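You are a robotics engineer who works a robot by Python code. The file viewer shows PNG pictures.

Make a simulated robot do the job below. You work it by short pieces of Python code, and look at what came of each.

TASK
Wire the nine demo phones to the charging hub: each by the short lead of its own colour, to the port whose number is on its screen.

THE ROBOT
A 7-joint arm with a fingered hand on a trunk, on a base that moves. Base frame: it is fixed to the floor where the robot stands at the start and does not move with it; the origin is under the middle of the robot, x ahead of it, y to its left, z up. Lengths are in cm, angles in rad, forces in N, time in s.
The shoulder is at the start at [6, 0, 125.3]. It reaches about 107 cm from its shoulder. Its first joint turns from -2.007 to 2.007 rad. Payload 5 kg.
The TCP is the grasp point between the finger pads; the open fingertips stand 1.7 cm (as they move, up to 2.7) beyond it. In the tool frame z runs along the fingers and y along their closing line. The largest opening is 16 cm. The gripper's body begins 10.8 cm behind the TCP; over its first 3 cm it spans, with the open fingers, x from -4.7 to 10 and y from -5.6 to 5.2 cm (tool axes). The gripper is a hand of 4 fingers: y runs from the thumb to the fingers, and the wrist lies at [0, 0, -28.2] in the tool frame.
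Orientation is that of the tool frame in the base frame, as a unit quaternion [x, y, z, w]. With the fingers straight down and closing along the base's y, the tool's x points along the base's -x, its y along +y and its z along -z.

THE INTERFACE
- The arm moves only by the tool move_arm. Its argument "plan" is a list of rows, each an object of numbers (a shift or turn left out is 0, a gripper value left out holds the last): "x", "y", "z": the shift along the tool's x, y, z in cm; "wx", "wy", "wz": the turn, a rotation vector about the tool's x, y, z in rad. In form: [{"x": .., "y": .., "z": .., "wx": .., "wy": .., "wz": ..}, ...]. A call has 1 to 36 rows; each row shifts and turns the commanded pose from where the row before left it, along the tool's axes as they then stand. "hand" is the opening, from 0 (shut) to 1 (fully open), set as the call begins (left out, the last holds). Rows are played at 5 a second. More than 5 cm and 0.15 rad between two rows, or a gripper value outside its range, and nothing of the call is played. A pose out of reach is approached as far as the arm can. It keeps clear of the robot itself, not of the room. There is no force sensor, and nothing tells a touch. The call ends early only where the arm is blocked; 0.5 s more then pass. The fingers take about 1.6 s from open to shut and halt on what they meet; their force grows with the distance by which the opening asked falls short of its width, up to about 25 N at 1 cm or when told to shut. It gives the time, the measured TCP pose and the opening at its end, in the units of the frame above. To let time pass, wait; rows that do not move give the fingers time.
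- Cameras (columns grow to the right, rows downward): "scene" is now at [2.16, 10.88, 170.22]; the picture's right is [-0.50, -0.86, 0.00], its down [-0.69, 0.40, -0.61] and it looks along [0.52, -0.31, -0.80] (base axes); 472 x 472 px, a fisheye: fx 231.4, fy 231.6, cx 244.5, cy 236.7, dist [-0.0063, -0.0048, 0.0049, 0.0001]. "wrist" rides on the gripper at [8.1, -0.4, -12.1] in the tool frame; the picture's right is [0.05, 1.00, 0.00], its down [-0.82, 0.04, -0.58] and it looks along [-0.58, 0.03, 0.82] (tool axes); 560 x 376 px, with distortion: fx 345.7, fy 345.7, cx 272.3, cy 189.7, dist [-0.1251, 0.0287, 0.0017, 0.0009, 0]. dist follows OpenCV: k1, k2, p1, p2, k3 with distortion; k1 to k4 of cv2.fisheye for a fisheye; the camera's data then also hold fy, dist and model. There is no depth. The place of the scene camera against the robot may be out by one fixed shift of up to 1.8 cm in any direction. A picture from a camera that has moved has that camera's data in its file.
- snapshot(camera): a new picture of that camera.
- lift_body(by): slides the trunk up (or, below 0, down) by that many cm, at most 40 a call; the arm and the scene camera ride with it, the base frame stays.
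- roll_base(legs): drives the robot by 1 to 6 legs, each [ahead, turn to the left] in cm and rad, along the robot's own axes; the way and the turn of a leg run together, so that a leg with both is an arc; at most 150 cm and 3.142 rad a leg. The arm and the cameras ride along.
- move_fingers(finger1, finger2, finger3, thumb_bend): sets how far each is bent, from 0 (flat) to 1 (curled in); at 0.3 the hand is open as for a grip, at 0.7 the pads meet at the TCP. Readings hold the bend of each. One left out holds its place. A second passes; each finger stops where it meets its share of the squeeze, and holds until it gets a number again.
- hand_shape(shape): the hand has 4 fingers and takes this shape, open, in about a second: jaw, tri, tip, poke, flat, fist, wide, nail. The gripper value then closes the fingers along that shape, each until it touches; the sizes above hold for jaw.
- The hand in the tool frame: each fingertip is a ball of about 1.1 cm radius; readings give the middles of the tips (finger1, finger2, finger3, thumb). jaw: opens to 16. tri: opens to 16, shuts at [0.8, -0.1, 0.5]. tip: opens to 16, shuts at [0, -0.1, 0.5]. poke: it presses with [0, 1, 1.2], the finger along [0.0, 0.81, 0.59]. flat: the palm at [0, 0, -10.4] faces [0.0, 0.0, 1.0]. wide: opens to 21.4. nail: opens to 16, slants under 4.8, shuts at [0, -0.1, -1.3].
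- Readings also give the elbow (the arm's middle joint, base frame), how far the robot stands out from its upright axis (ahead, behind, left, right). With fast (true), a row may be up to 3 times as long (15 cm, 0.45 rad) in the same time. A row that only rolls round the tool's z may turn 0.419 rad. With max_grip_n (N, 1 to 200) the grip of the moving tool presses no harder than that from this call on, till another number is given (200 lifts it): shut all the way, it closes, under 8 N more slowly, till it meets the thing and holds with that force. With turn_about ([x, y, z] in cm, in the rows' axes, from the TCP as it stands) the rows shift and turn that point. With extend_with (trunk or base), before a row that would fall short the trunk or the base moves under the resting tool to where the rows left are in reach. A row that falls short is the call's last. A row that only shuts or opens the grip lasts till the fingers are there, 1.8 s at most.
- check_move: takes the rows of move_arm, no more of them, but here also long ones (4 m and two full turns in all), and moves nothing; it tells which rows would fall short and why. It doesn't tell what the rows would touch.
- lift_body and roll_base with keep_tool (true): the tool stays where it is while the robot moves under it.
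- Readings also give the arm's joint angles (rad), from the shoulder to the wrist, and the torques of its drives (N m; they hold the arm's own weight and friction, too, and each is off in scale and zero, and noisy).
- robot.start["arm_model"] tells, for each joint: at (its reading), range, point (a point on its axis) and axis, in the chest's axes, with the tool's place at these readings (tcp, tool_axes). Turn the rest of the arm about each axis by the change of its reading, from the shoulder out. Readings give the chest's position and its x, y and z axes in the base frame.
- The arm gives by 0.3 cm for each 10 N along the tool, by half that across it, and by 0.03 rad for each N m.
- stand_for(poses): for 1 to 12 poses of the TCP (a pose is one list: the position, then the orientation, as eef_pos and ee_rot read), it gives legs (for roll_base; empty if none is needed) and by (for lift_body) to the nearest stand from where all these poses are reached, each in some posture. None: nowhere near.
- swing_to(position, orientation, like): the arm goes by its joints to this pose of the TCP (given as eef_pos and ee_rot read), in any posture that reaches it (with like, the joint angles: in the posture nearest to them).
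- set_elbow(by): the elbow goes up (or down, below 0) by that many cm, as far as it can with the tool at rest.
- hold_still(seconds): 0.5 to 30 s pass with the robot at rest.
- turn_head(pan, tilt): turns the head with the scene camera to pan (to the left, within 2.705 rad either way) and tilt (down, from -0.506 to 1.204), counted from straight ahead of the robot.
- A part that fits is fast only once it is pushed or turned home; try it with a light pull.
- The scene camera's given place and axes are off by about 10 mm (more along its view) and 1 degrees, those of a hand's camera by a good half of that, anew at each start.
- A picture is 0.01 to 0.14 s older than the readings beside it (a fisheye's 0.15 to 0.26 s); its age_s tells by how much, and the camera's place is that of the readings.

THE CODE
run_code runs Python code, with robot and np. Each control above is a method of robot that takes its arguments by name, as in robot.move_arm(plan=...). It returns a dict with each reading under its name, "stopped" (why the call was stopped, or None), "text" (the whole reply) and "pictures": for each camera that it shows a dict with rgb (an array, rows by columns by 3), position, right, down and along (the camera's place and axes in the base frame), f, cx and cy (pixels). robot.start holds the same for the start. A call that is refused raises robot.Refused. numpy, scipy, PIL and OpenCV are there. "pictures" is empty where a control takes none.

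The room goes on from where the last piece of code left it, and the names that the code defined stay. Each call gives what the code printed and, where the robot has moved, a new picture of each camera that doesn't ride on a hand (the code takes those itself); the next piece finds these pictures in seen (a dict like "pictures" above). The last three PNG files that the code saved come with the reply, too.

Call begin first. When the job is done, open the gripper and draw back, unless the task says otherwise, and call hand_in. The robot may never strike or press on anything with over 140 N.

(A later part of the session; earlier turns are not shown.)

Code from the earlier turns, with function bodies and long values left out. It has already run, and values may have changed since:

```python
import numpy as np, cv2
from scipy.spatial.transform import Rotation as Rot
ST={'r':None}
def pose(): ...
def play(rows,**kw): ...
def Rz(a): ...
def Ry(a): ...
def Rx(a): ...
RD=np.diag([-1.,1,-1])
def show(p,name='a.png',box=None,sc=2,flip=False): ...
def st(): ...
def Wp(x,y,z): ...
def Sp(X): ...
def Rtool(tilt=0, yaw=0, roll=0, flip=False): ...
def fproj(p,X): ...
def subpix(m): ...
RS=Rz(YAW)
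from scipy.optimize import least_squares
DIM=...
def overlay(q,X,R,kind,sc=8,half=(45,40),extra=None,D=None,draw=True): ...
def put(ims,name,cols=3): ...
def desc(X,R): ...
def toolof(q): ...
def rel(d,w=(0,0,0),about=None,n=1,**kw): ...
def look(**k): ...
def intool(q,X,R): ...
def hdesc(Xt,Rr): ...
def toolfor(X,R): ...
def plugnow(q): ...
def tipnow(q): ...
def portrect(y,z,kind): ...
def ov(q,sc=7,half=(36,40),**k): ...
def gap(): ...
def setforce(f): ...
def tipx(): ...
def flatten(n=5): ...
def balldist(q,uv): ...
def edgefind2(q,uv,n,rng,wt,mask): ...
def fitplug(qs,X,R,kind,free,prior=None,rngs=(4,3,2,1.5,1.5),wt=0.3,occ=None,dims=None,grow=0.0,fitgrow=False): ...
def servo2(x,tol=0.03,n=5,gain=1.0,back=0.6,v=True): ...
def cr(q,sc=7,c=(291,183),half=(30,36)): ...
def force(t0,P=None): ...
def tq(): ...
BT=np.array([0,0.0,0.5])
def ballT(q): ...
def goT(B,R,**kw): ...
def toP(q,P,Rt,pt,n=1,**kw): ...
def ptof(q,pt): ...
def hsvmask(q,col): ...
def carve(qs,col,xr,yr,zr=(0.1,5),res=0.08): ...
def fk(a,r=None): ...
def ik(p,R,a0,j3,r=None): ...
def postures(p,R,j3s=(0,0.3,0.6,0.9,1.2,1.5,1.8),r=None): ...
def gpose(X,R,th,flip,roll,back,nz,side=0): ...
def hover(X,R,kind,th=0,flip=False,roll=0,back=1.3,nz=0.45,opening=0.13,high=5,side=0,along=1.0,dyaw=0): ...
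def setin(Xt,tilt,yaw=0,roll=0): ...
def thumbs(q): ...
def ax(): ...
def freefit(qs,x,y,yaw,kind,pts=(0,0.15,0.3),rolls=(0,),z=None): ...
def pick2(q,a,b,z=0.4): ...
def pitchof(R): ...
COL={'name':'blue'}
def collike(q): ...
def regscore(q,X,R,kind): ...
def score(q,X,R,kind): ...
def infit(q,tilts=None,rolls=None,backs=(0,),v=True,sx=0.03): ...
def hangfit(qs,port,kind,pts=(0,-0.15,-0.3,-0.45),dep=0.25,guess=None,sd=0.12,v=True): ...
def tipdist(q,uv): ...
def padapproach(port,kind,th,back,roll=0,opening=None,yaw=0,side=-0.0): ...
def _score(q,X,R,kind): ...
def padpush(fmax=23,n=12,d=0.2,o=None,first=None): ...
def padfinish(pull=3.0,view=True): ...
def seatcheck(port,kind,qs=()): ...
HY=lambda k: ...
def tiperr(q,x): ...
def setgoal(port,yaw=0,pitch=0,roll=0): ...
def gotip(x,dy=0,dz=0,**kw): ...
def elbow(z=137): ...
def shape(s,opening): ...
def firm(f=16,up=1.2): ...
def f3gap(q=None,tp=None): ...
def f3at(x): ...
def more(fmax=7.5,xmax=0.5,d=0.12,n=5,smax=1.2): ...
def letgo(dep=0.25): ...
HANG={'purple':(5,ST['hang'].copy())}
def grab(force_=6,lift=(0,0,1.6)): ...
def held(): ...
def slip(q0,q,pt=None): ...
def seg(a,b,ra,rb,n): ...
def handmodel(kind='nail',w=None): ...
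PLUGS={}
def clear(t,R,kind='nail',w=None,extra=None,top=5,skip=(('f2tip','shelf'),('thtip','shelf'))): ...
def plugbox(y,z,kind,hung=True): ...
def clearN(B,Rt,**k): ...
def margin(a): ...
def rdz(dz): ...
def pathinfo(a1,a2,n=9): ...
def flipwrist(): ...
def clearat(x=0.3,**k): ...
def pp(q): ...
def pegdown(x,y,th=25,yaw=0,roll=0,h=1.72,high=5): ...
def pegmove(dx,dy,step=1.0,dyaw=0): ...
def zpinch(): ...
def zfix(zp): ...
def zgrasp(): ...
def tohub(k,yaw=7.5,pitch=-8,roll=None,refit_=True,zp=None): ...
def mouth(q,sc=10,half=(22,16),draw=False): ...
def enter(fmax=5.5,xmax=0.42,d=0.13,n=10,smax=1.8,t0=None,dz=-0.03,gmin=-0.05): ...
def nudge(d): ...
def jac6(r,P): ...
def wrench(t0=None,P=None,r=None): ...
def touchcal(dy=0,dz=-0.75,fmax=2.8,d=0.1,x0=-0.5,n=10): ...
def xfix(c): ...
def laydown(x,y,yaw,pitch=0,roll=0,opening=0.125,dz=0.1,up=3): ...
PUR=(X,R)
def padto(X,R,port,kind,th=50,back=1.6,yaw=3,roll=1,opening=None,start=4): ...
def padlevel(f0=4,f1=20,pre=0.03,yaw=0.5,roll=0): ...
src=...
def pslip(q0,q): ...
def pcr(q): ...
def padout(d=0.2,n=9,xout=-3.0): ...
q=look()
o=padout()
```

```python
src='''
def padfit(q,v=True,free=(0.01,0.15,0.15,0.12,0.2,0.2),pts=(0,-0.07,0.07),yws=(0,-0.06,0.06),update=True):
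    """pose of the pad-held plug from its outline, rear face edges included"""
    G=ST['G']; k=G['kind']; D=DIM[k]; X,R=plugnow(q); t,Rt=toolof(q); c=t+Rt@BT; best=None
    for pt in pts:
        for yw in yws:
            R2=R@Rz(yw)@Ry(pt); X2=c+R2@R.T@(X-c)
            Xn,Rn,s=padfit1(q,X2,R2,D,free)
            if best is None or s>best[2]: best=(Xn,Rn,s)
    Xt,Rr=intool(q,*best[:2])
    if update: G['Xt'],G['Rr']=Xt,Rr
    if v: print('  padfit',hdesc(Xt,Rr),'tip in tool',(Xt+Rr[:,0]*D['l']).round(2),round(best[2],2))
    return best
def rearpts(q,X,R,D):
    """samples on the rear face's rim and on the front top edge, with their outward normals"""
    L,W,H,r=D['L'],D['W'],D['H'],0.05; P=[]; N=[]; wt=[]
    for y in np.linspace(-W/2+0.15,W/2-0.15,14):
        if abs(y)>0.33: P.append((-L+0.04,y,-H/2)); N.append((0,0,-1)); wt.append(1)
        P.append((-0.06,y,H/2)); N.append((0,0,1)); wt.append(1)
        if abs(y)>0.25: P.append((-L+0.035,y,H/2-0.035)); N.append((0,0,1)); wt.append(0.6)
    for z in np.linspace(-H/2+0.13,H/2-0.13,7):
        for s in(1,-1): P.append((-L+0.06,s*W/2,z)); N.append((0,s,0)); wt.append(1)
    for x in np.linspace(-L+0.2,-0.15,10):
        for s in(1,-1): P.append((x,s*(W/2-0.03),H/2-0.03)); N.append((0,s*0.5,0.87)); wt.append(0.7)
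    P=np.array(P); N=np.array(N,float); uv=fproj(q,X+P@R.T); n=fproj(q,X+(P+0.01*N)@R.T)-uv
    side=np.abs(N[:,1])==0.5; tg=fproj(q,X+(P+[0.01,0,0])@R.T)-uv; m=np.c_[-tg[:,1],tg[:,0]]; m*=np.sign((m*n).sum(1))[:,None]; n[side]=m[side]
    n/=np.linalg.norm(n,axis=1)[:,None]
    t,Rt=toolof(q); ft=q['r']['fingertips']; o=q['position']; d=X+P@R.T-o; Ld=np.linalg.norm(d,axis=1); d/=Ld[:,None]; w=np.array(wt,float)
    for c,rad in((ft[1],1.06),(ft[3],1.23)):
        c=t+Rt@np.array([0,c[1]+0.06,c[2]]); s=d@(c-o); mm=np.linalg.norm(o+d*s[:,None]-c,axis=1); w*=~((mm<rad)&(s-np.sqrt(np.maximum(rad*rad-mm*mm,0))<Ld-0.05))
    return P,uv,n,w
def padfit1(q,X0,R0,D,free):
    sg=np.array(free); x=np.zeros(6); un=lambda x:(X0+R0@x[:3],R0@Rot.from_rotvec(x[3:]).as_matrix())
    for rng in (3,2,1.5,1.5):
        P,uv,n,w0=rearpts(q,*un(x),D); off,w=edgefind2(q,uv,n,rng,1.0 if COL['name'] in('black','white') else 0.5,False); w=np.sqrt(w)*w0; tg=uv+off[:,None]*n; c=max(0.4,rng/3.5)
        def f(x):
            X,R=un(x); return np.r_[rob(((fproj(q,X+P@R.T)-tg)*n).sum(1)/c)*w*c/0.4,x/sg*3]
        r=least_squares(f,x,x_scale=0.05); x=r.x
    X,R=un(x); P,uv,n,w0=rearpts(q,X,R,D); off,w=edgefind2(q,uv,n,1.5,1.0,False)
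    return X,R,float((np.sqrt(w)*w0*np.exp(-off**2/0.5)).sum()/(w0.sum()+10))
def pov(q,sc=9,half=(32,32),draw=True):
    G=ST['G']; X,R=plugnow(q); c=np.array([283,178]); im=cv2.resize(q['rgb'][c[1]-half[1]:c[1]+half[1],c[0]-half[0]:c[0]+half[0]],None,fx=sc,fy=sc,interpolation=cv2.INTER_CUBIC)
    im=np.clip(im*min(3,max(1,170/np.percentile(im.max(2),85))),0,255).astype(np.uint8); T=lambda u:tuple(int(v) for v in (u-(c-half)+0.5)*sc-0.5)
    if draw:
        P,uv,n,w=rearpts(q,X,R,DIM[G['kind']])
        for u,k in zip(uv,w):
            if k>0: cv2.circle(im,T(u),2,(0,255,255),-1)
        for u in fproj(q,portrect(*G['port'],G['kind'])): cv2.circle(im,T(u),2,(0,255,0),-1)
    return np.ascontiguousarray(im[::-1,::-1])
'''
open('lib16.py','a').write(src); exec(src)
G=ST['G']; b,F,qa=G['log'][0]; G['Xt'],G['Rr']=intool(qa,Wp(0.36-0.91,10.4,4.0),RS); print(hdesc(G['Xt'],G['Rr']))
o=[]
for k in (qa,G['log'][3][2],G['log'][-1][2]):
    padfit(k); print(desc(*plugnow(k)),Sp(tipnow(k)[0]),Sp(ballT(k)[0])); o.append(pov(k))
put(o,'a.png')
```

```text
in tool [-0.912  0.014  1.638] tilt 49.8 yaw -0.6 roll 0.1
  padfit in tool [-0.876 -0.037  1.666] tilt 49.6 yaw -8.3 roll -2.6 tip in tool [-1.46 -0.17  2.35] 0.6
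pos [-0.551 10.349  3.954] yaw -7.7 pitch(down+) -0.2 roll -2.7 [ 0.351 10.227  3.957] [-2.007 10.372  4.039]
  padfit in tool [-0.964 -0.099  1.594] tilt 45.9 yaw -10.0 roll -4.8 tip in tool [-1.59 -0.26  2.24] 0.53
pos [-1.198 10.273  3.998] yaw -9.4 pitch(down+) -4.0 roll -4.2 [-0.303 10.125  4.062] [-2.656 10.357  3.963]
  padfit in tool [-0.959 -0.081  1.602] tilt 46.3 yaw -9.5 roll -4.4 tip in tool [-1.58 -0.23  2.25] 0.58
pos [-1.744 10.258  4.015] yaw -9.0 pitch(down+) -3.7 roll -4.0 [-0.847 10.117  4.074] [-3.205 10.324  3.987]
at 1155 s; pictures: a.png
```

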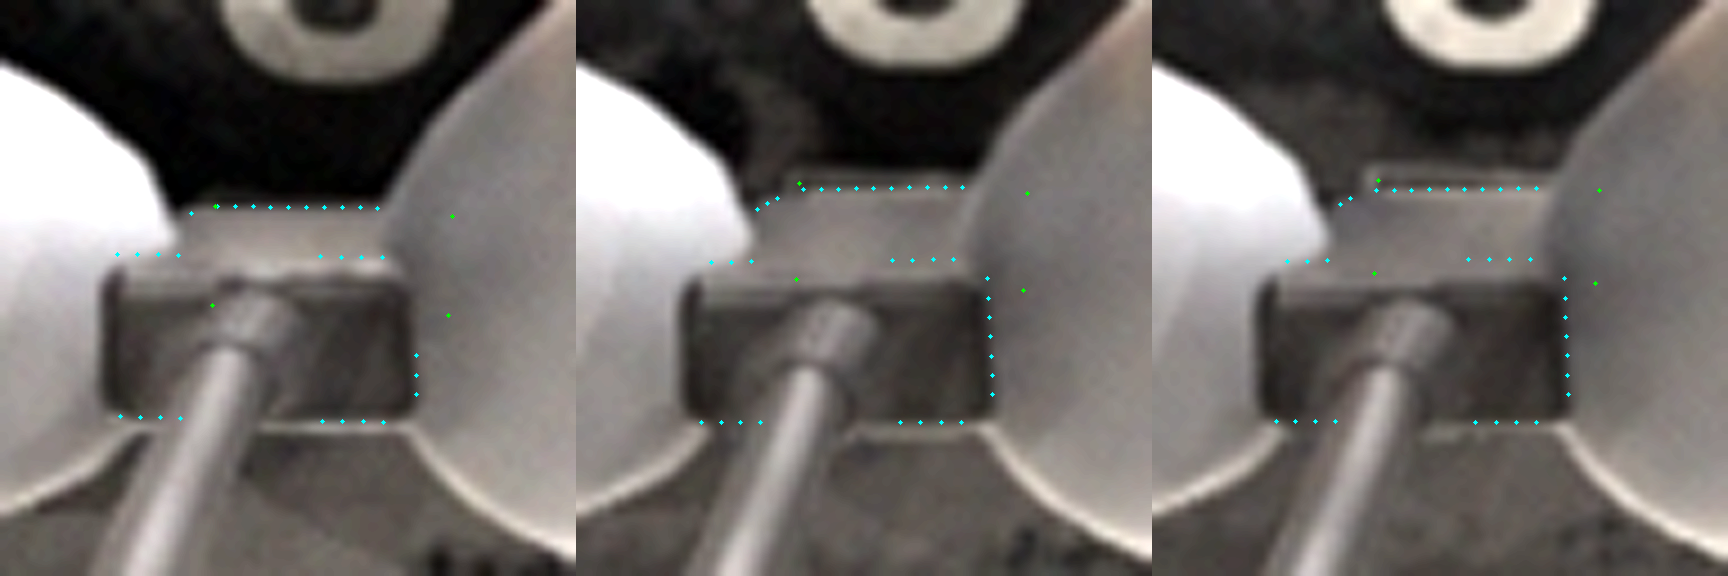

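```python
src='''
def settip(q,T,yaw,pitch,roll):
    """the held plug's tip is at T (shelf) in picture q, with these angles"""
    G=ST['G']; R=RS@Rz(np.radians(yaw))@Ry(np.radians(pitch))@Rx(np.radians(roll)); G['Xt'],G['Rr']=intool(q,Wp(*T)-R[:,0]*DIM[G['kind']]['l'],R); print('  settip',hdesc(G['Xt'],G['Rr']))
def penter(fmax=10,xmax=0.5,d=0.14,n=14,stall=True):
    G=ST['G']; q0=q=ST['q']; ST['t0']=t0=tq(); o=[pcr(q)]; F=np.zeros(3)
    for i in range(n):
        T=Sp(tipnow(q)[0]); e=tiperr(q,0)[0][1:]
        e=np.clip(e*0.5,-0.06,0.06)*(abs(e)>0.04) if (T[0]<0.02 and F[0]<2.5) else np.clip(-F[1:]/60,-0.04,0.04)*(abs(F[1:])>1.2)
        rel((d,e[0],e[1])); q=look(); F=force(t0); T=Sp(tipnow(q)[0]); print(' enter lm',q['nlm'],'tip',T,'ball',Sp(ballT(q)[0])[0],'F',F.round(1),'slip',pslip(q0,q).round(1)); o.append(pcr(q))
        if F[0]>fmax or T[0]>xmax or (stall and F[0]>5 and T[0]<0.08): break
    put(o[-8:],'a.png',cols=4); return q
'''
open('lib16.py','a').write(src); exec(src)
q=ST['q']; b=Sp(ballT(q)[0]); settip(q,b+[2.36,-0.02,0.13],-5.5,-3.7,-3.4)
setgoal((HY(1),4.0),0,-1,0); Rg=G['Rg']
t,Rt=toolfor(Wp(0.4,HY(1),4)-Rg[:,0]*0.91,Rg); print(desc(t,Rt@RD),clear(t,Rt,'tip',0.9))
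rel((-2,0,2.5),n=2); gotip(-2.5,dz=2.5,step=2.5); gotip(-1.5); q=look(); print(pslip(G['log'][-1][2],q)); gotip(-1.0); q=servo2(-0.35,tol=0.05,n=3); put([pov(q),pov(q,draw=False)],'a.png'); show(q,'b.png',flip=True); st()
```

```text
settip in tool [-0.99   0.052  1.571] tilt 46.3 yaw -6.1 roll -3.6
pos [-2.32  20.533  4.304] yaw 2.3 pitch(down+) -47.6 roll 5.2 [(0.22, 'th', 'H2'), (0.22, 'thtip', 'H2'), (0.33, 'th', 'H2r'), (0.47, 'thtip', 'H2r'), (0.65, 'thtip', 'hub')]
[-0.142 -0.04   0.911]
  servo 0 lm 9 tip [-0.975 20.793  3.94 ] rot [ 0.1 -0.1  0.1]
  servo 1 lm 7 tip [-0.255 20.754  3.859] rot [ 0.  -0.1  0. ]
  servo 2 lm 8 tip [-0.374 20.826  4.037] rot [ 0.  -0.2  0.1]
{'clock': 1160.8, 'eef_pos': [80.71, 2.78, 89.4], 'gripper_width': 13.08, 'bend': [0.01, 0.68, 0.01, 0.67], 'joint angles': [0.674, 0.703, 1.271, 2.084, -2.114, 0.84, -0.065], 'elbow': [37.2, -24.28, 127.4]}
at 1161 s; pictures: scene, a.png, b.png
```

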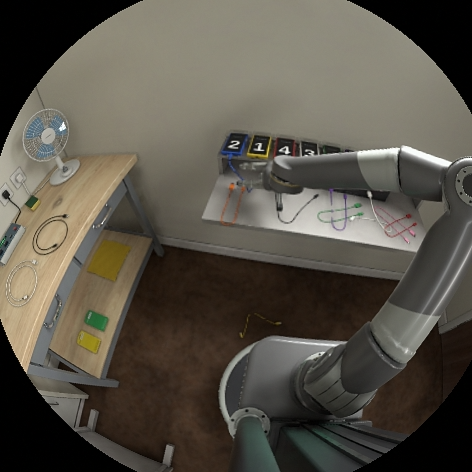

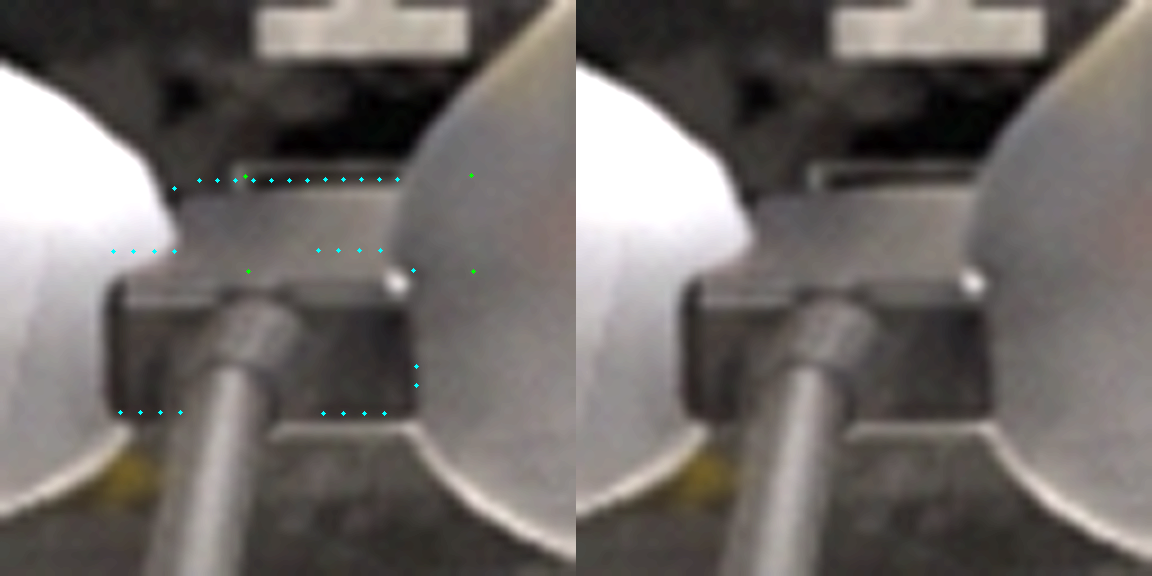

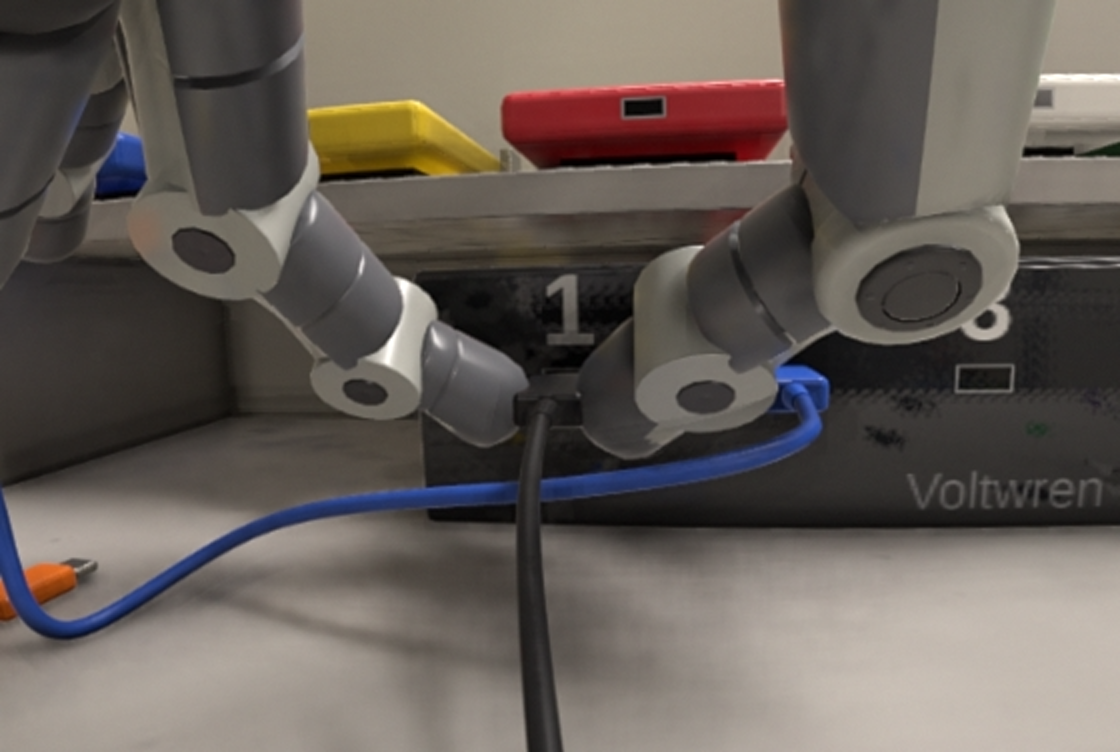

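```python
G['port']=(HY(1),4.03); q=penter(fmax=10,xmax=0.5)
```

```text
enter lm 7 tip [-0.254 20.835  4.016] ball -2.6090950597682223 F [ 2.6  0.8 -2.1] slip [0.  0.1 1. ]
 enter lm 7 tip [-0.126 20.846  4.006] ball -2.4807619450647995 F [ 1.6  0.6 -1.6] slip [ 0. -0.  1.]
 enter lm 6 tip [-0.012 20.766  3.977] ball -2.3659965460781454 F [ 0.9  0.3 -0.9] slip [-0. -0.  1.]
 enter lm 6 tip [ 0.109 20.77   4.048] ball -2.245495550399029 F [ 1.4  0.5 -0.5] slip [0.2 0.2 0.9]
 enter lm 6 tip [ 0.188 20.8    4.017] ball -2.1670483197561614 F [ 3.2  1.  -1.4] slip [0.2 0.2 1. ]
 enter lm 6 tip [ 0.243 20.811  4.096] ball -2.1113590306150427 F [ 6.5  2.1 -1. ] slip [0.4 0.5 0.9]
 enter lm 6 tip [ 0.385 20.781  4.071] ball -1.9699268822452 F [5.2 0.5 0.3] slip [0.4 0.3 0.9]
 enter lm 6 tip [ 0.43  20.814  4.064] ball -1.9244525475811087 F [6.5 1.3 1.2] slip [0.6 0.3 0.9]
 enter lm 6 tip [ 0.461 20.808  4.073] ball -1.8943234302767267 F [ 9.1  1.4 -0.6] slip [0.6 0.3 0.9]
 enter lm 6 tip [ 0.556 20.801  4.084] ball -1.7985731193552417 F [9.3 1.4 0.4] slip [0.8 0.4 0.9]
at 1165 s; pictures: scene, a.png
```

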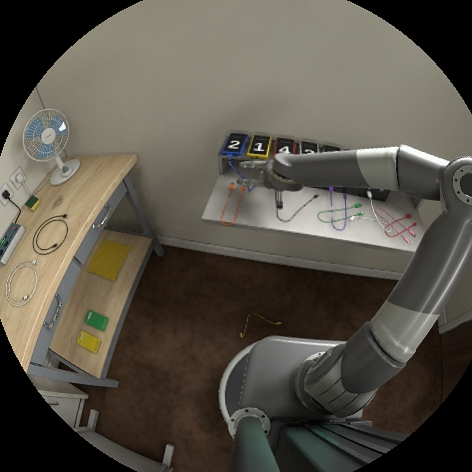

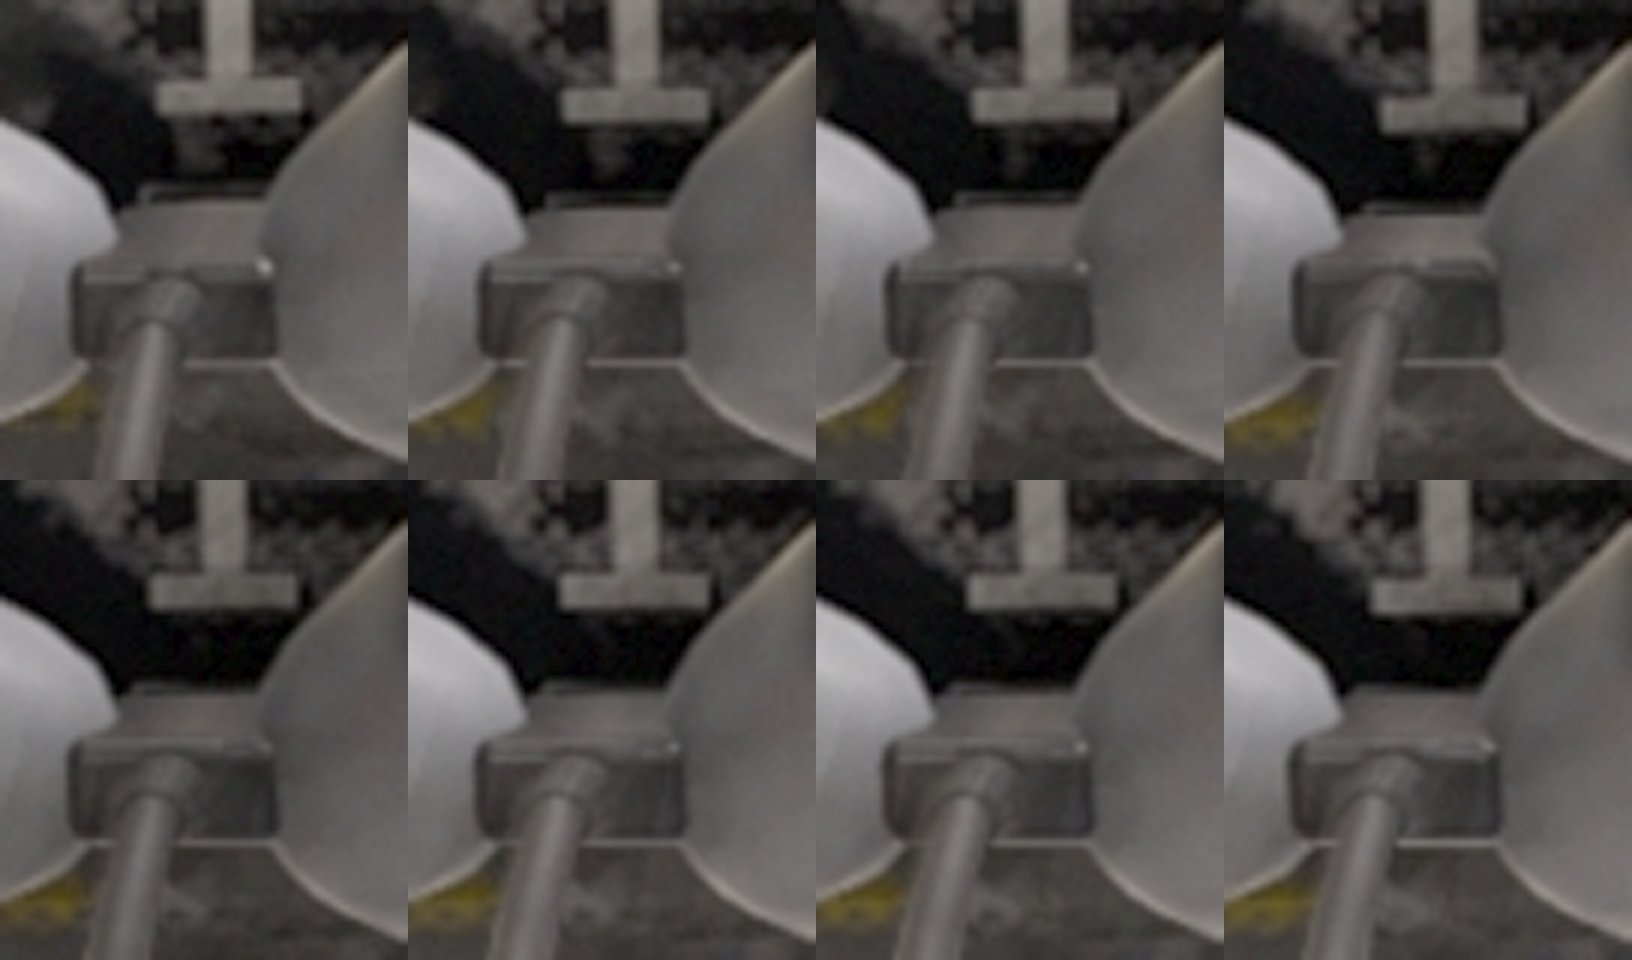

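```python
src='''
def padrelease(opening=None,view=True,dep=None):
    G=ST['G']; kind=G['kind']; F=force(ST['t0'])
    if F[0]>2.5: rel((-(F[0]-1.0)/25,0,0))
    play([{}],hand=opening or (0.135 if kind=='B' else 0.11),max_grip_n=200); q1=look()
    rel(-1.5*(pose()[1][:,2]@RS)+[0,0,0.5],n=1); rel(-2.5*(pose()[1][:,2]@RS)+[0,0,1],n=1)
    if view:
        port=(G['port'][0],4.0 if kind=='B' else 10.775); goT(Wp(-4.2 if kind=='B' else -3.0,port[0],port[1]+(5.5 if kind=='B' else 3.5)),Rtool(np.radians(22 if kind=='B' else 5),np.radians(3),0)); q2=look(); l=DIM[kind]['l']
        X,R=hangfit([q1,q2],port,kind,pts=(0,-0.08),dep=dep or l-0.1,sd=0.4)
        put([overlay(q2,X,R,kind,7,(36,45),draw=dr) for dr in (1,0)],'a.png'); show(q2,'b.png',flip=True); return X,R
'''
open('lib16.py','a').write(src); exec(src)
X,R=padrelease(dep=0.5); HANG['black']=(1,ST['hang'].copy()); PLUGS['H1']=plugbox(HY(1),4,'B')
```

```text
hang depth 0.86 pos [-0.047 20.781  4.012] yaw 3.3 pitch(down+) -5.6 roll 0.7 3.94
at 1169 s; pictures: scene, a.png, b.png
```

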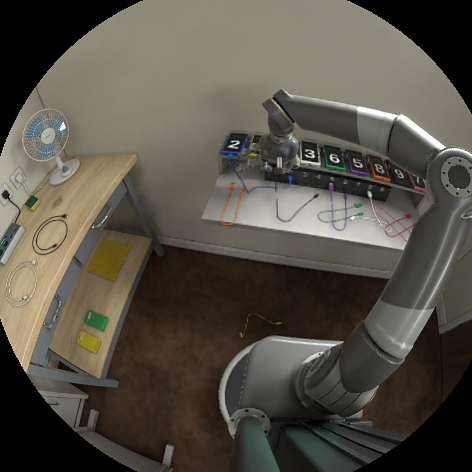

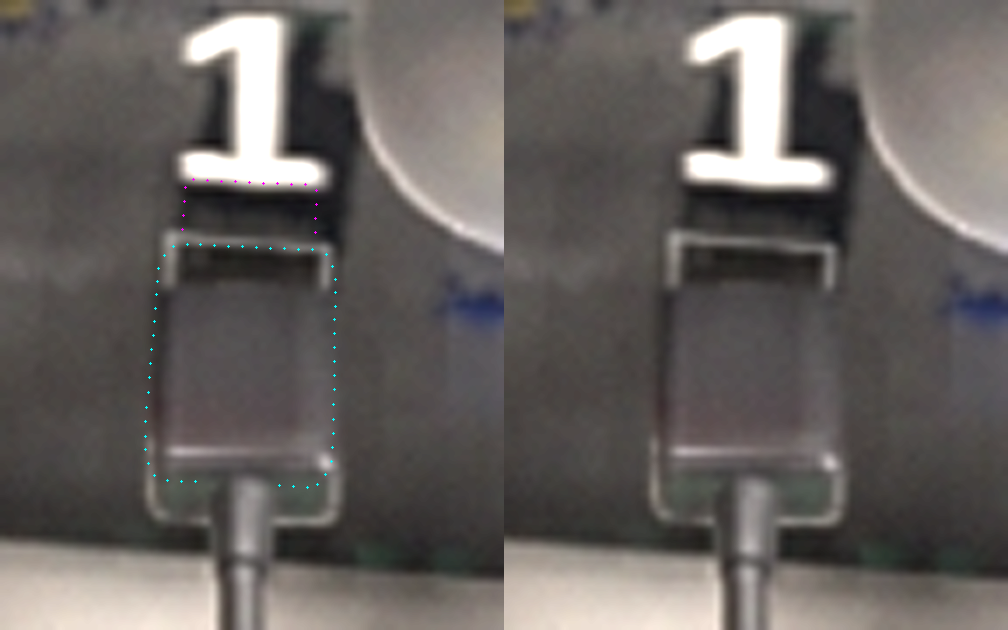

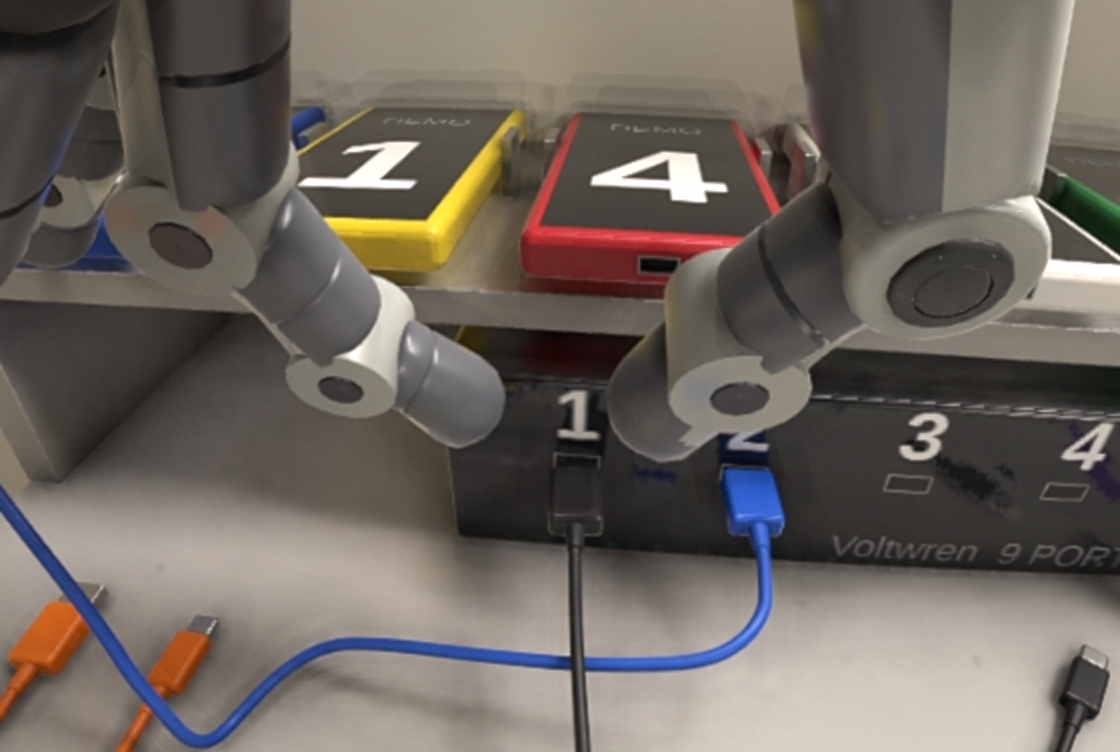

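```python
HANG['black']=(1,np.array([0.43,0.03,-0.05,0,0,0])); COL['name']='purple'
goT(Wp(-9,10,13),Rtool(np.radians(35),np.radians(3),np.radians(3))); goT(Wp(-7,-0.3,7.5),Rtool(np.radians(50),np.radians(5),np.radians(3))); q1=look(); st()
X,R=PUR; X,R,_,e=fitplug([q1],X,R,'B',[0.05,0.1,0.1,0.1,0.1,0.1],rngs=(4,3,2,1.5)); print(desc(X,R))
Rt=Rtool(np.radians(56),np.radians(7),np.radians(3)); B=X-R[:,0]*1.6; print(Sp(B),clear(B-Rt@BT,Rt,'tip',2.4)); postures(B-Rt@BT,Rt,j3s=(1.2,1.35,1.5,1.65))
put([overlay(q1,X,R,'B',7,(40,45))]*2,'a.png')
```

```text
{'clock': 1171.7, 'eef_pos': [73.75, -17.44, 92.87], 'gripper_width': 2.1, 'bend': [0.01, 0.64, 0.01, 0.65], 'joint angles': [1.456, 0.686, 1.59, 2.299, -2.012, 0.536, -0.271], 'elbow': [20.17, -33.27, 128.53]}
pos [-0.661 -0.12   3.43 ] yaw 9.5 pitch(down+) -41.3 roll -5.8
[-1.847 -0.318  2.375] [(0.44, 'thtip', 'hub'), (0.5, 'f2tip', 'H5'), (0.58, 'f1', 'shelf'), (0.64, 'palm', 'shelf'), (1.0, 'f2tip', 'hub')]
1.2 [ 1.17  0.7   1.2   2.24 -2.75  0.48  0.39] ok 0.0 elbow [ 27. -33. 127.]
1.35 [ 1.25  0.89  1.35  2.24 -2.57  0.62  0.01] ok 0.0 elbow [ 27. -38. 123.]
1.5 [ 1.29  1.15  1.5   2.24 -2.51  0.84 -0.37] ok 0.0 elbow [ 26. -43. 114.]
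1.65 [ 1.29  1.47  1.65  2.24 -2.57  1.13 -0.73] ok 0.0 elbow [ 27. -46. 103.]
at 1172 s; pictures: scene, a.png
```

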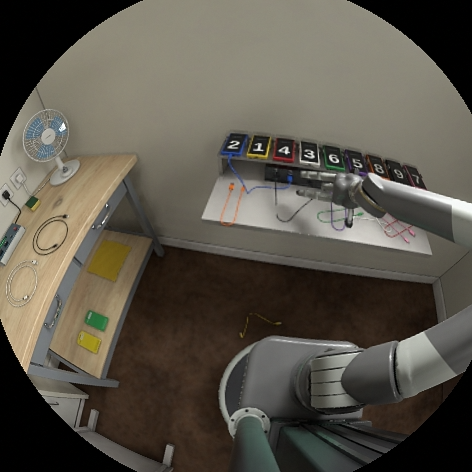

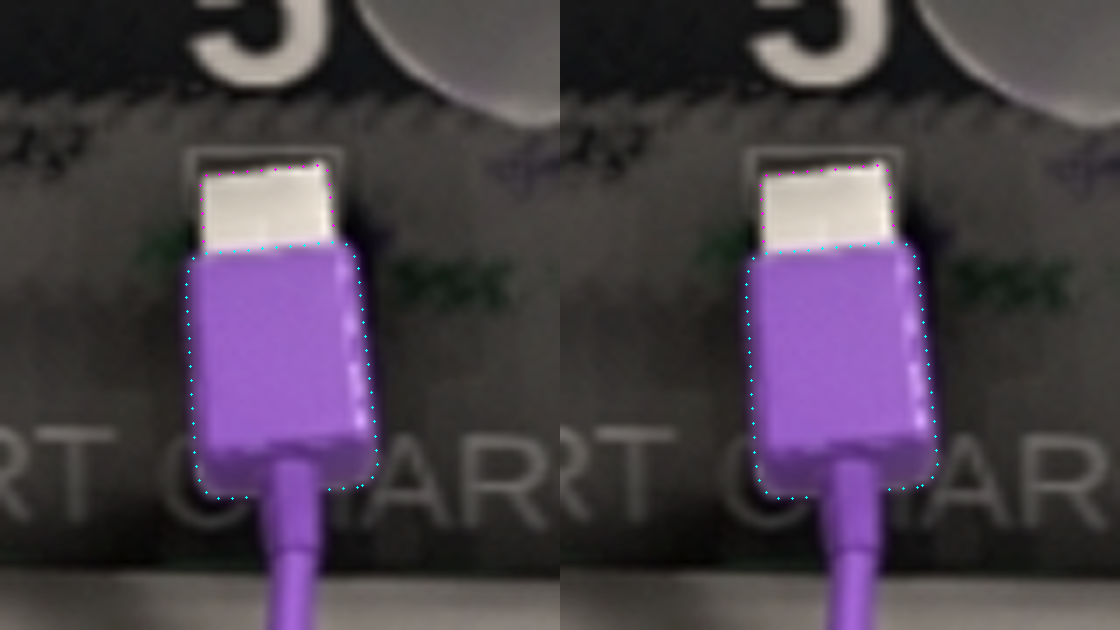

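```python
del PLUGS['H5']
padto(X,R,(0,4.0),'B',th=50,back=1.6,yaw=8,roll=1.5,opening=0.15)
```

```text
[(0.37, 'thtip', 'hub'), (0.6, 'f1', 'shelf'), (1.03, 'f2tip', 'hub'), (1.62, 'th', 'hub')]
pads at [-1.841 -0.499  2.325] err [0.01 0.07 0.05] lm 12 F [2.3 0.8 0. ] [1.225, 0.829, 1.351, 2.173, -2.213, 0.55, -0.269]
at 1175 s; pictures: scene, a.png, b.png
```

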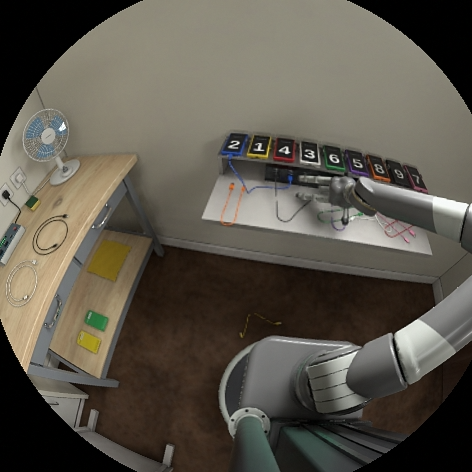

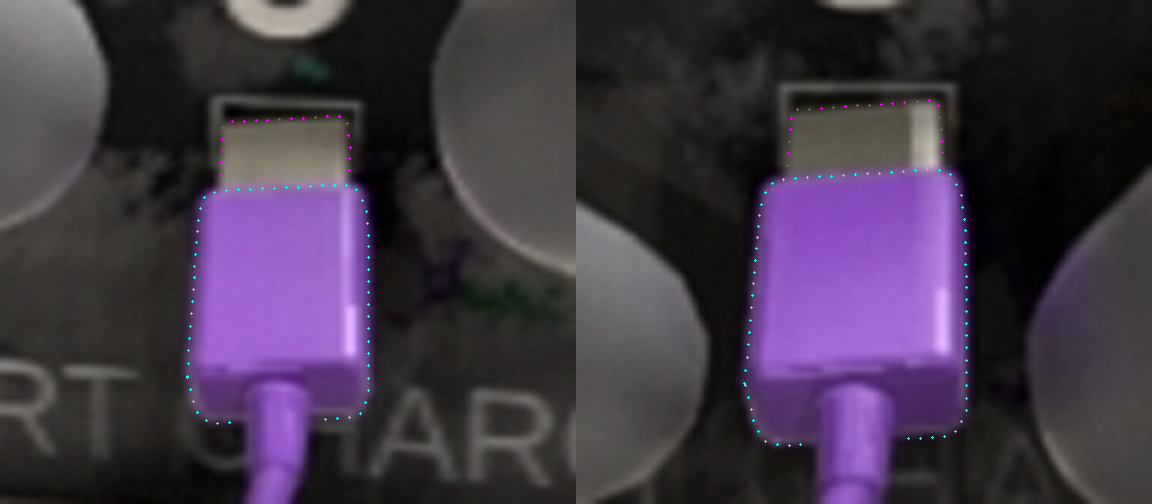

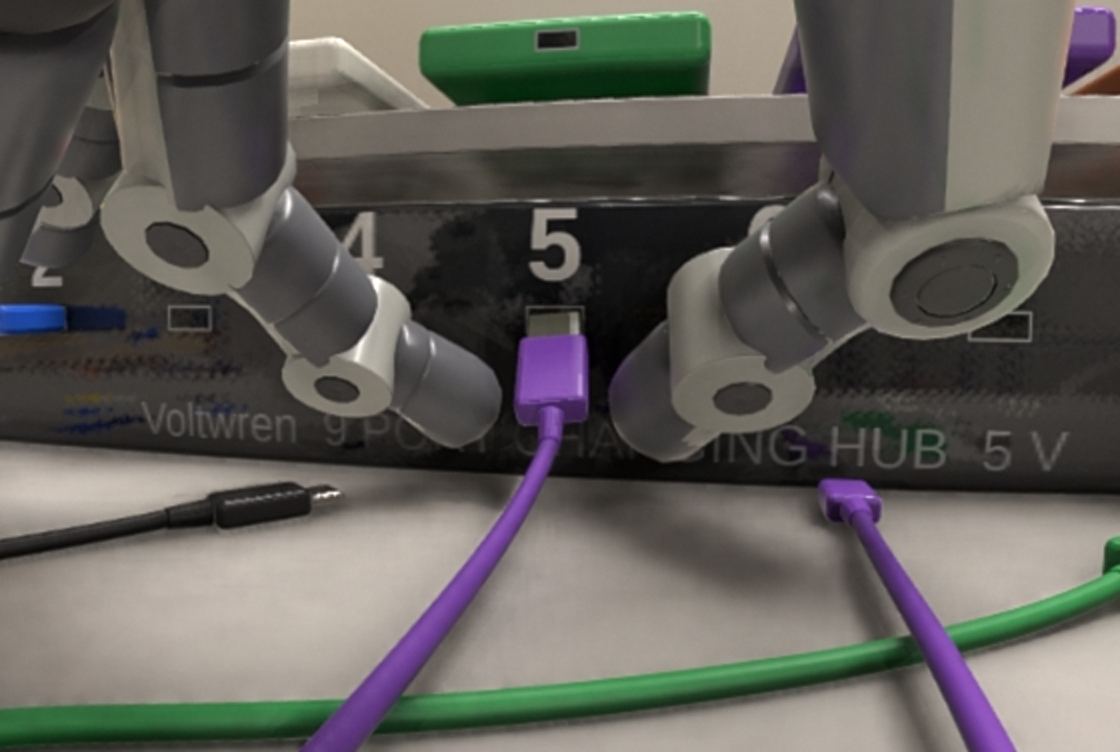

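```python
G=ST['G']; q0=ST['q']; G['Xt'],G['Rr']=intool(q0,X,R); print(hdesc(G['Xt'],G['Rr']))
play([{}],hand=0.0,max_grip_n=4); q1=look(); setforce(10); setforce(20); flatten(3); q2=look(); print(gap(),ST['r']['bend'])
rel((-1.2,0,0.2),n=2); rel((-0.8,0,2.5),n=2); q=look()
G['Xt'][1]=0.09
src='''
def ballocc(q,P):
    if q['r']['fingertips'][1][1]>3 or q['r']['shape'] not in('nail','fingers','tip'): return np.ones(len(P))
    if q['r']['fingertips'][1][2]>-0.3:
        t,R=toolof(q);ft=q['r']['fingertips'];w=np.ones(len(P));o=q['position']; d=P-o;L=np.linalg.norm(d,axis=1);d=d/L[:,None]
        for c,r in((ft[1],1.08),(ft[3],1.25)):
            c=t+R@(np.array([0,c[1]+0.06,c[2]]));s=d@(c-o);m=np.linalg.norm(o+d*s[:,None]-c,axis=1); w*=~((m<r)&(s-np.sqrt(np.maximum(r*r-m*m,0))<L-0.05))
        return w
    return (balldist(q,fproj(q,P))>-1.5).astype(float)
def masked(q): return q['r']['shape'] in('nail','fingers') and q['r']['fingertips'][1][1]<3 and q['r']['fingertips'][1][2]<-0.3
'''
open('lib16.py','a').write(src); exec(src)
infit(q,tilts=(0,-5,5),rolls=(0,-4)); print(desc(*plugnow(q))); put([pcr(k) for k in (q0,q1,q2)],'c.png'); put([ov(q),ov(q,draw=False)],'a.png')
```

```text
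in tool [-1.627  0.241  0.729] tilt 8.7 yaw 2.1 roll -6.2
1.04 [0.02, 0.68, 0.13, 0.67]
  infit in tool [-1.625  0.129  0.738] tilt 10.5 yaw 2.1 roll -6.5 3.16 reg 0.8
pos [-2.599 -0.258  6.227] yaw 9.5 pitch(down+) -39.5 roll -6.0
at 1182 s; pictures: scene, c.png, a.png
```

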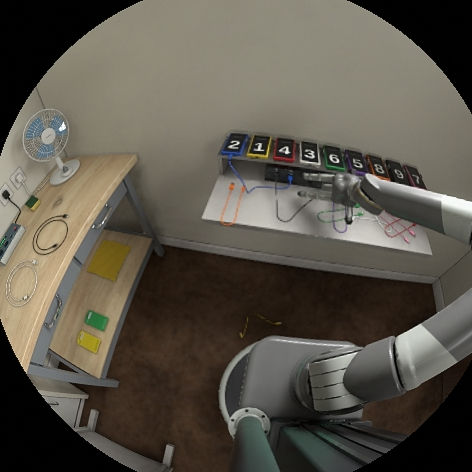

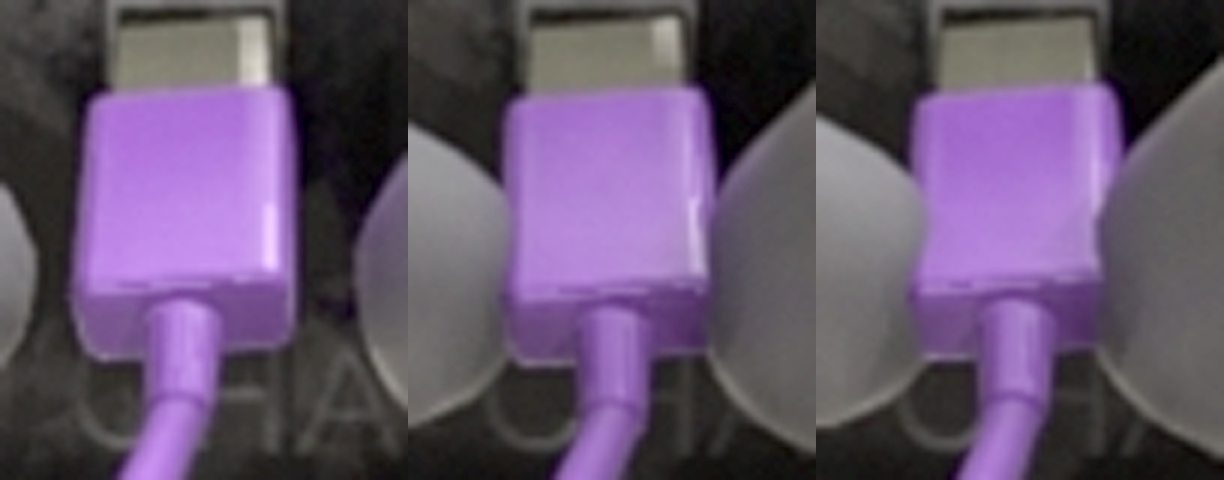

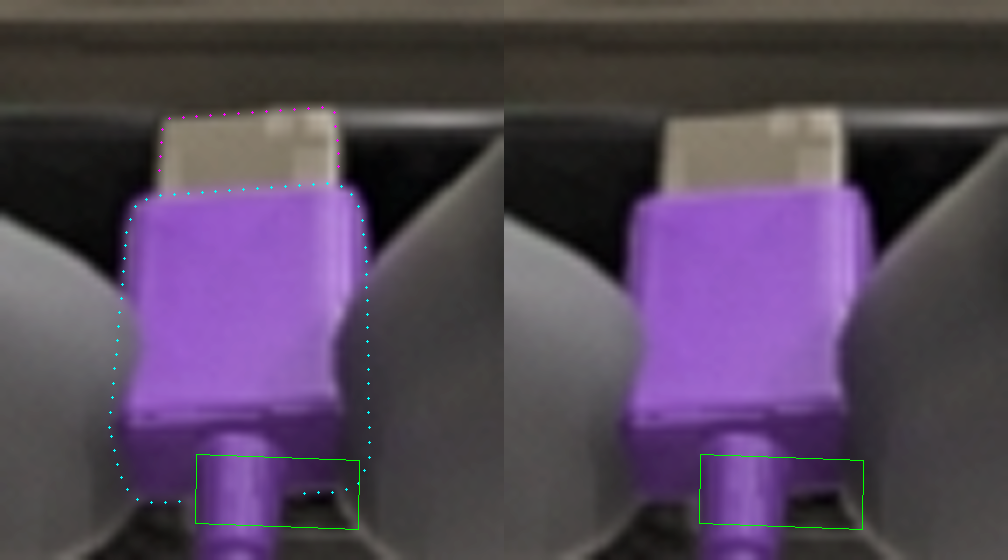

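```python
flatten(4); print(ST['r']['bend'],ST['r']['fingertips'],gap())
for yw,pt in ((5,-12),(6,-12),(7,-12),(6,-9),(4,-14)):
    setgoal((0,4.0),yw,pt,0); Rg=G['Rg']; t,Rt=toolfor(Wp(0.3,0,4)-Rg[:,0]*0.91,Rg); print(yw,pt,desc(t,Rt@RD),clear(t,Rt,'tip',1.0,top=3),f3at(0.3))
```

```text
[0.02, 0.68, 0.03, 0.67] [[3.0, 12.29, -1.3], [-0.04, 1.51, 0.58], [-2.92, 12.21, -1.25], [0.02, -1.83, 0.47]] 1.04
5 -12 pos [-2.355 -0.346  3.86 ] yaw 1.5 pitch(down+) -22.2 roll 7.3 [(0.25, 'f3', 'hub'), (0.66, 'f3', 'phones'), (0.67, 'f3', 'upper')] 0.11
6 -12 pos [-2.349 -0.392  3.86 ] yaw 2.5 pitch(down+) -22.2 roll 7.3 [(0.42, 'f3', 'hub'), (0.82, 'f3', 'phones'), (0.85, 'thtip', 'hub')] 0.29
7 -12 pos [-2.341 -0.438  3.86 ] yaw 3.5 pitch(down+) -22.2 roll 7.3 [(0.6, 'f3', 'hub'), (0.81, 'thtip', 'hub'), (0.98, 'f3', 'phones')] 0.48
6 -9 pos [-2.352 -0.392  4.   ] yaw 2.6 pitch(down+) -19.2 roll 7.1 [(0.26, 'f3', 'hub'), (0.51, 'f3', 'phones'), (0.67, 'f3', 'upper')] 0.13
4 -14 pos [-2.354 -0.299  3.767] yaw 0.5 pitch(down+) -24.2 roll 7.4 [(0.18, 'f3', 'hub'), (0.6, 'f3', 'upper'), (0.71, 'f3', 'phones')] 0.03
at 1184 s; pictures: scene
```

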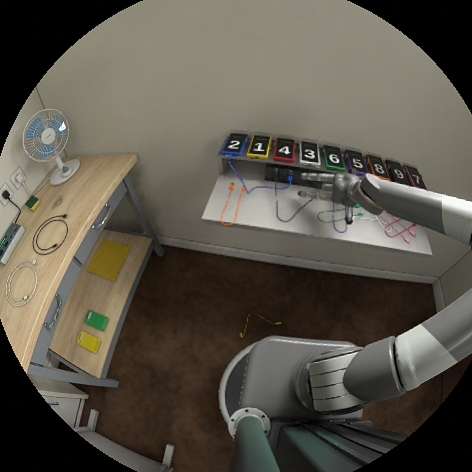

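```python
setgoal((0,4.0),5.5,-11,0); gotip(-3.5,dz=1.0,astep=0.1); gotip(-1.6); q=look(); infit(q,tilts=(0,),rolls=(0,3)); print(zpinch())
gotip(-1.0); q=servo2(-0.35,tol=0.05,n=3); put([ov(q),ov(q,draw=False)],'c.png'); put([mouth(q)]*2,'a.png'); show(q,'b.png',flip=True)
```

```text
infit in tool [-1.625  0.109  0.728] tilt 11.2 yaw 2.2 roll -5.5 3.73 reg 0.83
0.40775021323771216
  servo 0 lm 8 tip [-0.968  0.193  3.997] rot [ 0.2  0.1 -0.2]
  servo 1 lm 10 tip [-0.337  0.01   3.85 ] rot [ 0.3  0.  -0.1]
  servo 2 lm 9 tip [-0.365  0.08   3.996] rot [ 0.3  0.1 -0.1]
  servo 3 lm 11 tip [-0.354 -0.028  4.04 ] rot [ 0.3  0.  -0.1]
at 1191 s; pictures: scene, c.png, a.png, b.png
```

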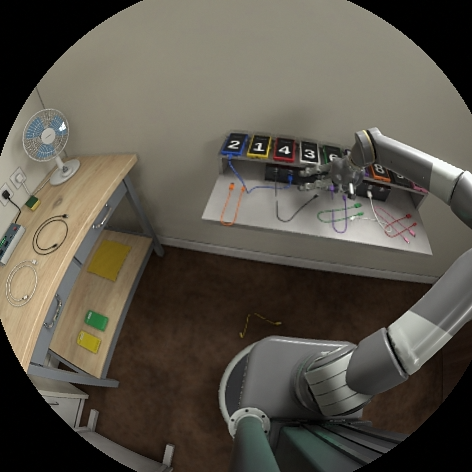

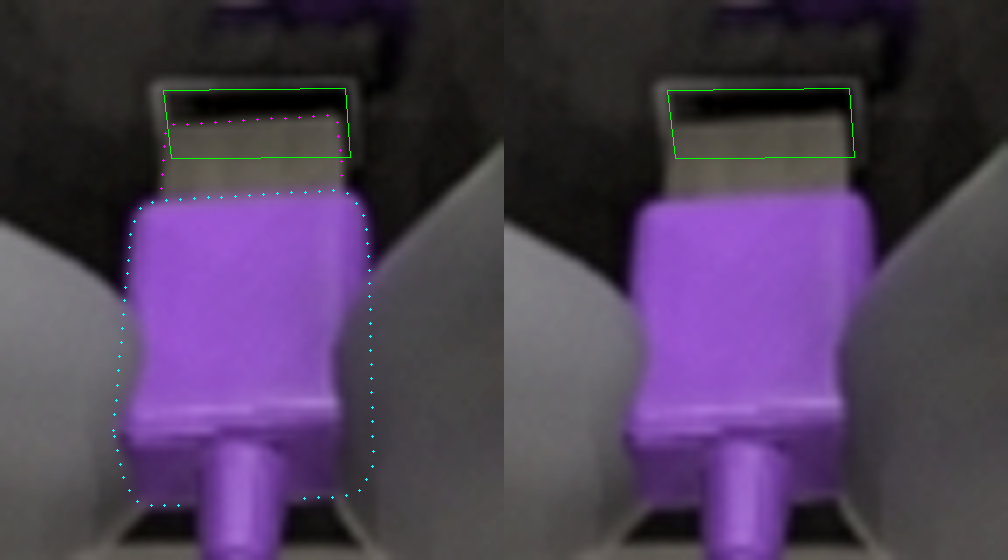

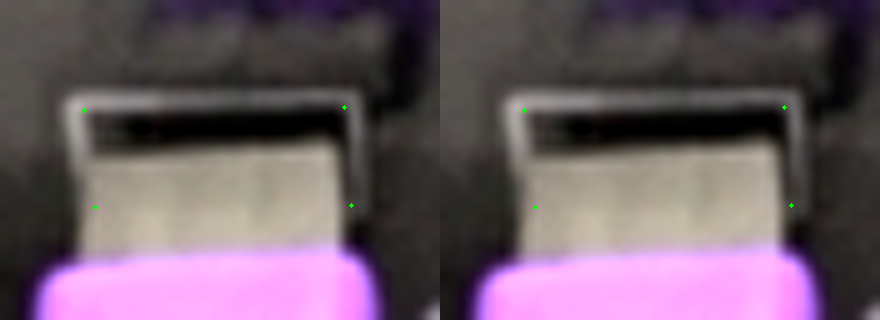

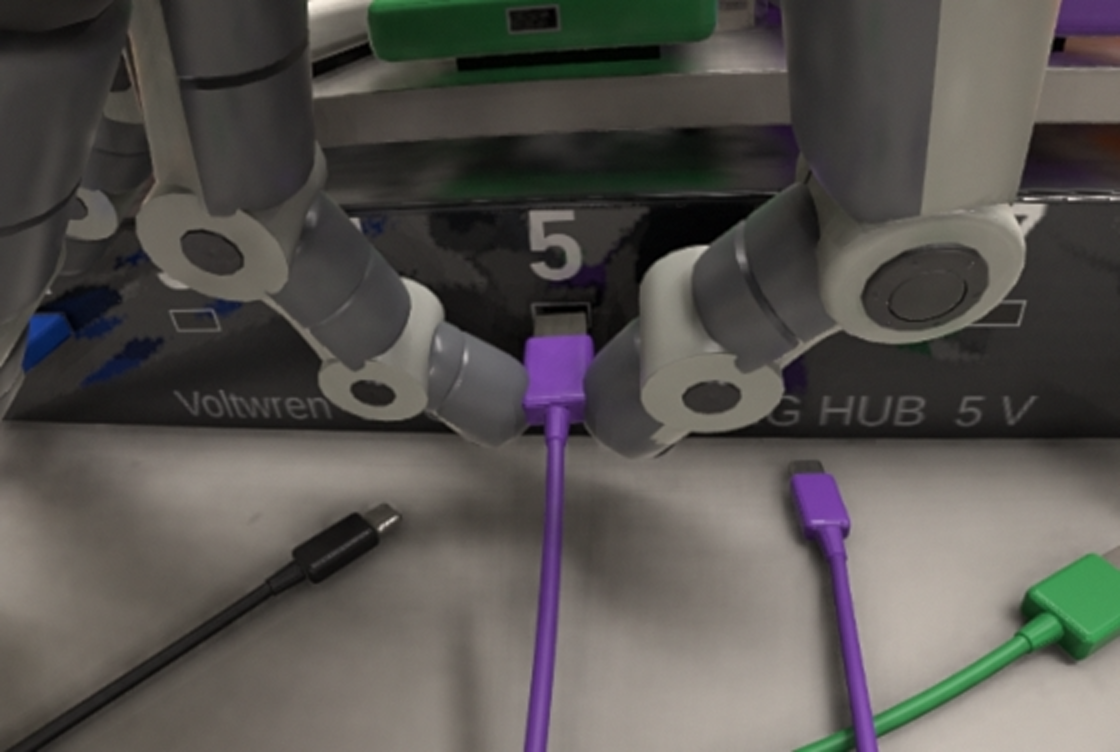

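```python
q=enter(fmax=7.5,xmax=0.42,dz=0.0,gmin=-0.05,smax=3)
```

```text
enter lm 12 tip [-0.231 -0.019  4.037] F [-0.   0.2  0.3] slip [-0.  0.  1.] f3 0.57
 enter lm 12 tip [-0.032  0.015  4.03 ] F [-1.   0.1  0.6] slip [ 0. -0.  1.] f3 0.33
 enter lm 12 tip [0.063 0.027 4.069] F [-1.4 -0.5  2.2] slip [0.1 0.2 1. ] f3 0.25
 enter lm 12 tip [0.13  0.035 4.016] F [-0.2 -0.1  2.5] slip [ 0.  -0.3  1. ] f3 0.17
 enter lm 12 tip [0.238 0.002 4.051] F [ 1.8 -0.   2.1] slip [ 0.  -0.1  1. ] f3 0.07
 enter lm 12 tip [0.306 0.014 3.958] F [ 2.6 -0.2  3.4] slip [-0.  -0.7  1. ] f3 -0.02
 enter lm 12 tip [ 0.351 -0.013  3.97 ] F [ 5.7 -0.4  3.1] slip [ 0.1 -0.2  1. ] f3 -0.06
at 1194 s; pictures: scene, a.png
```

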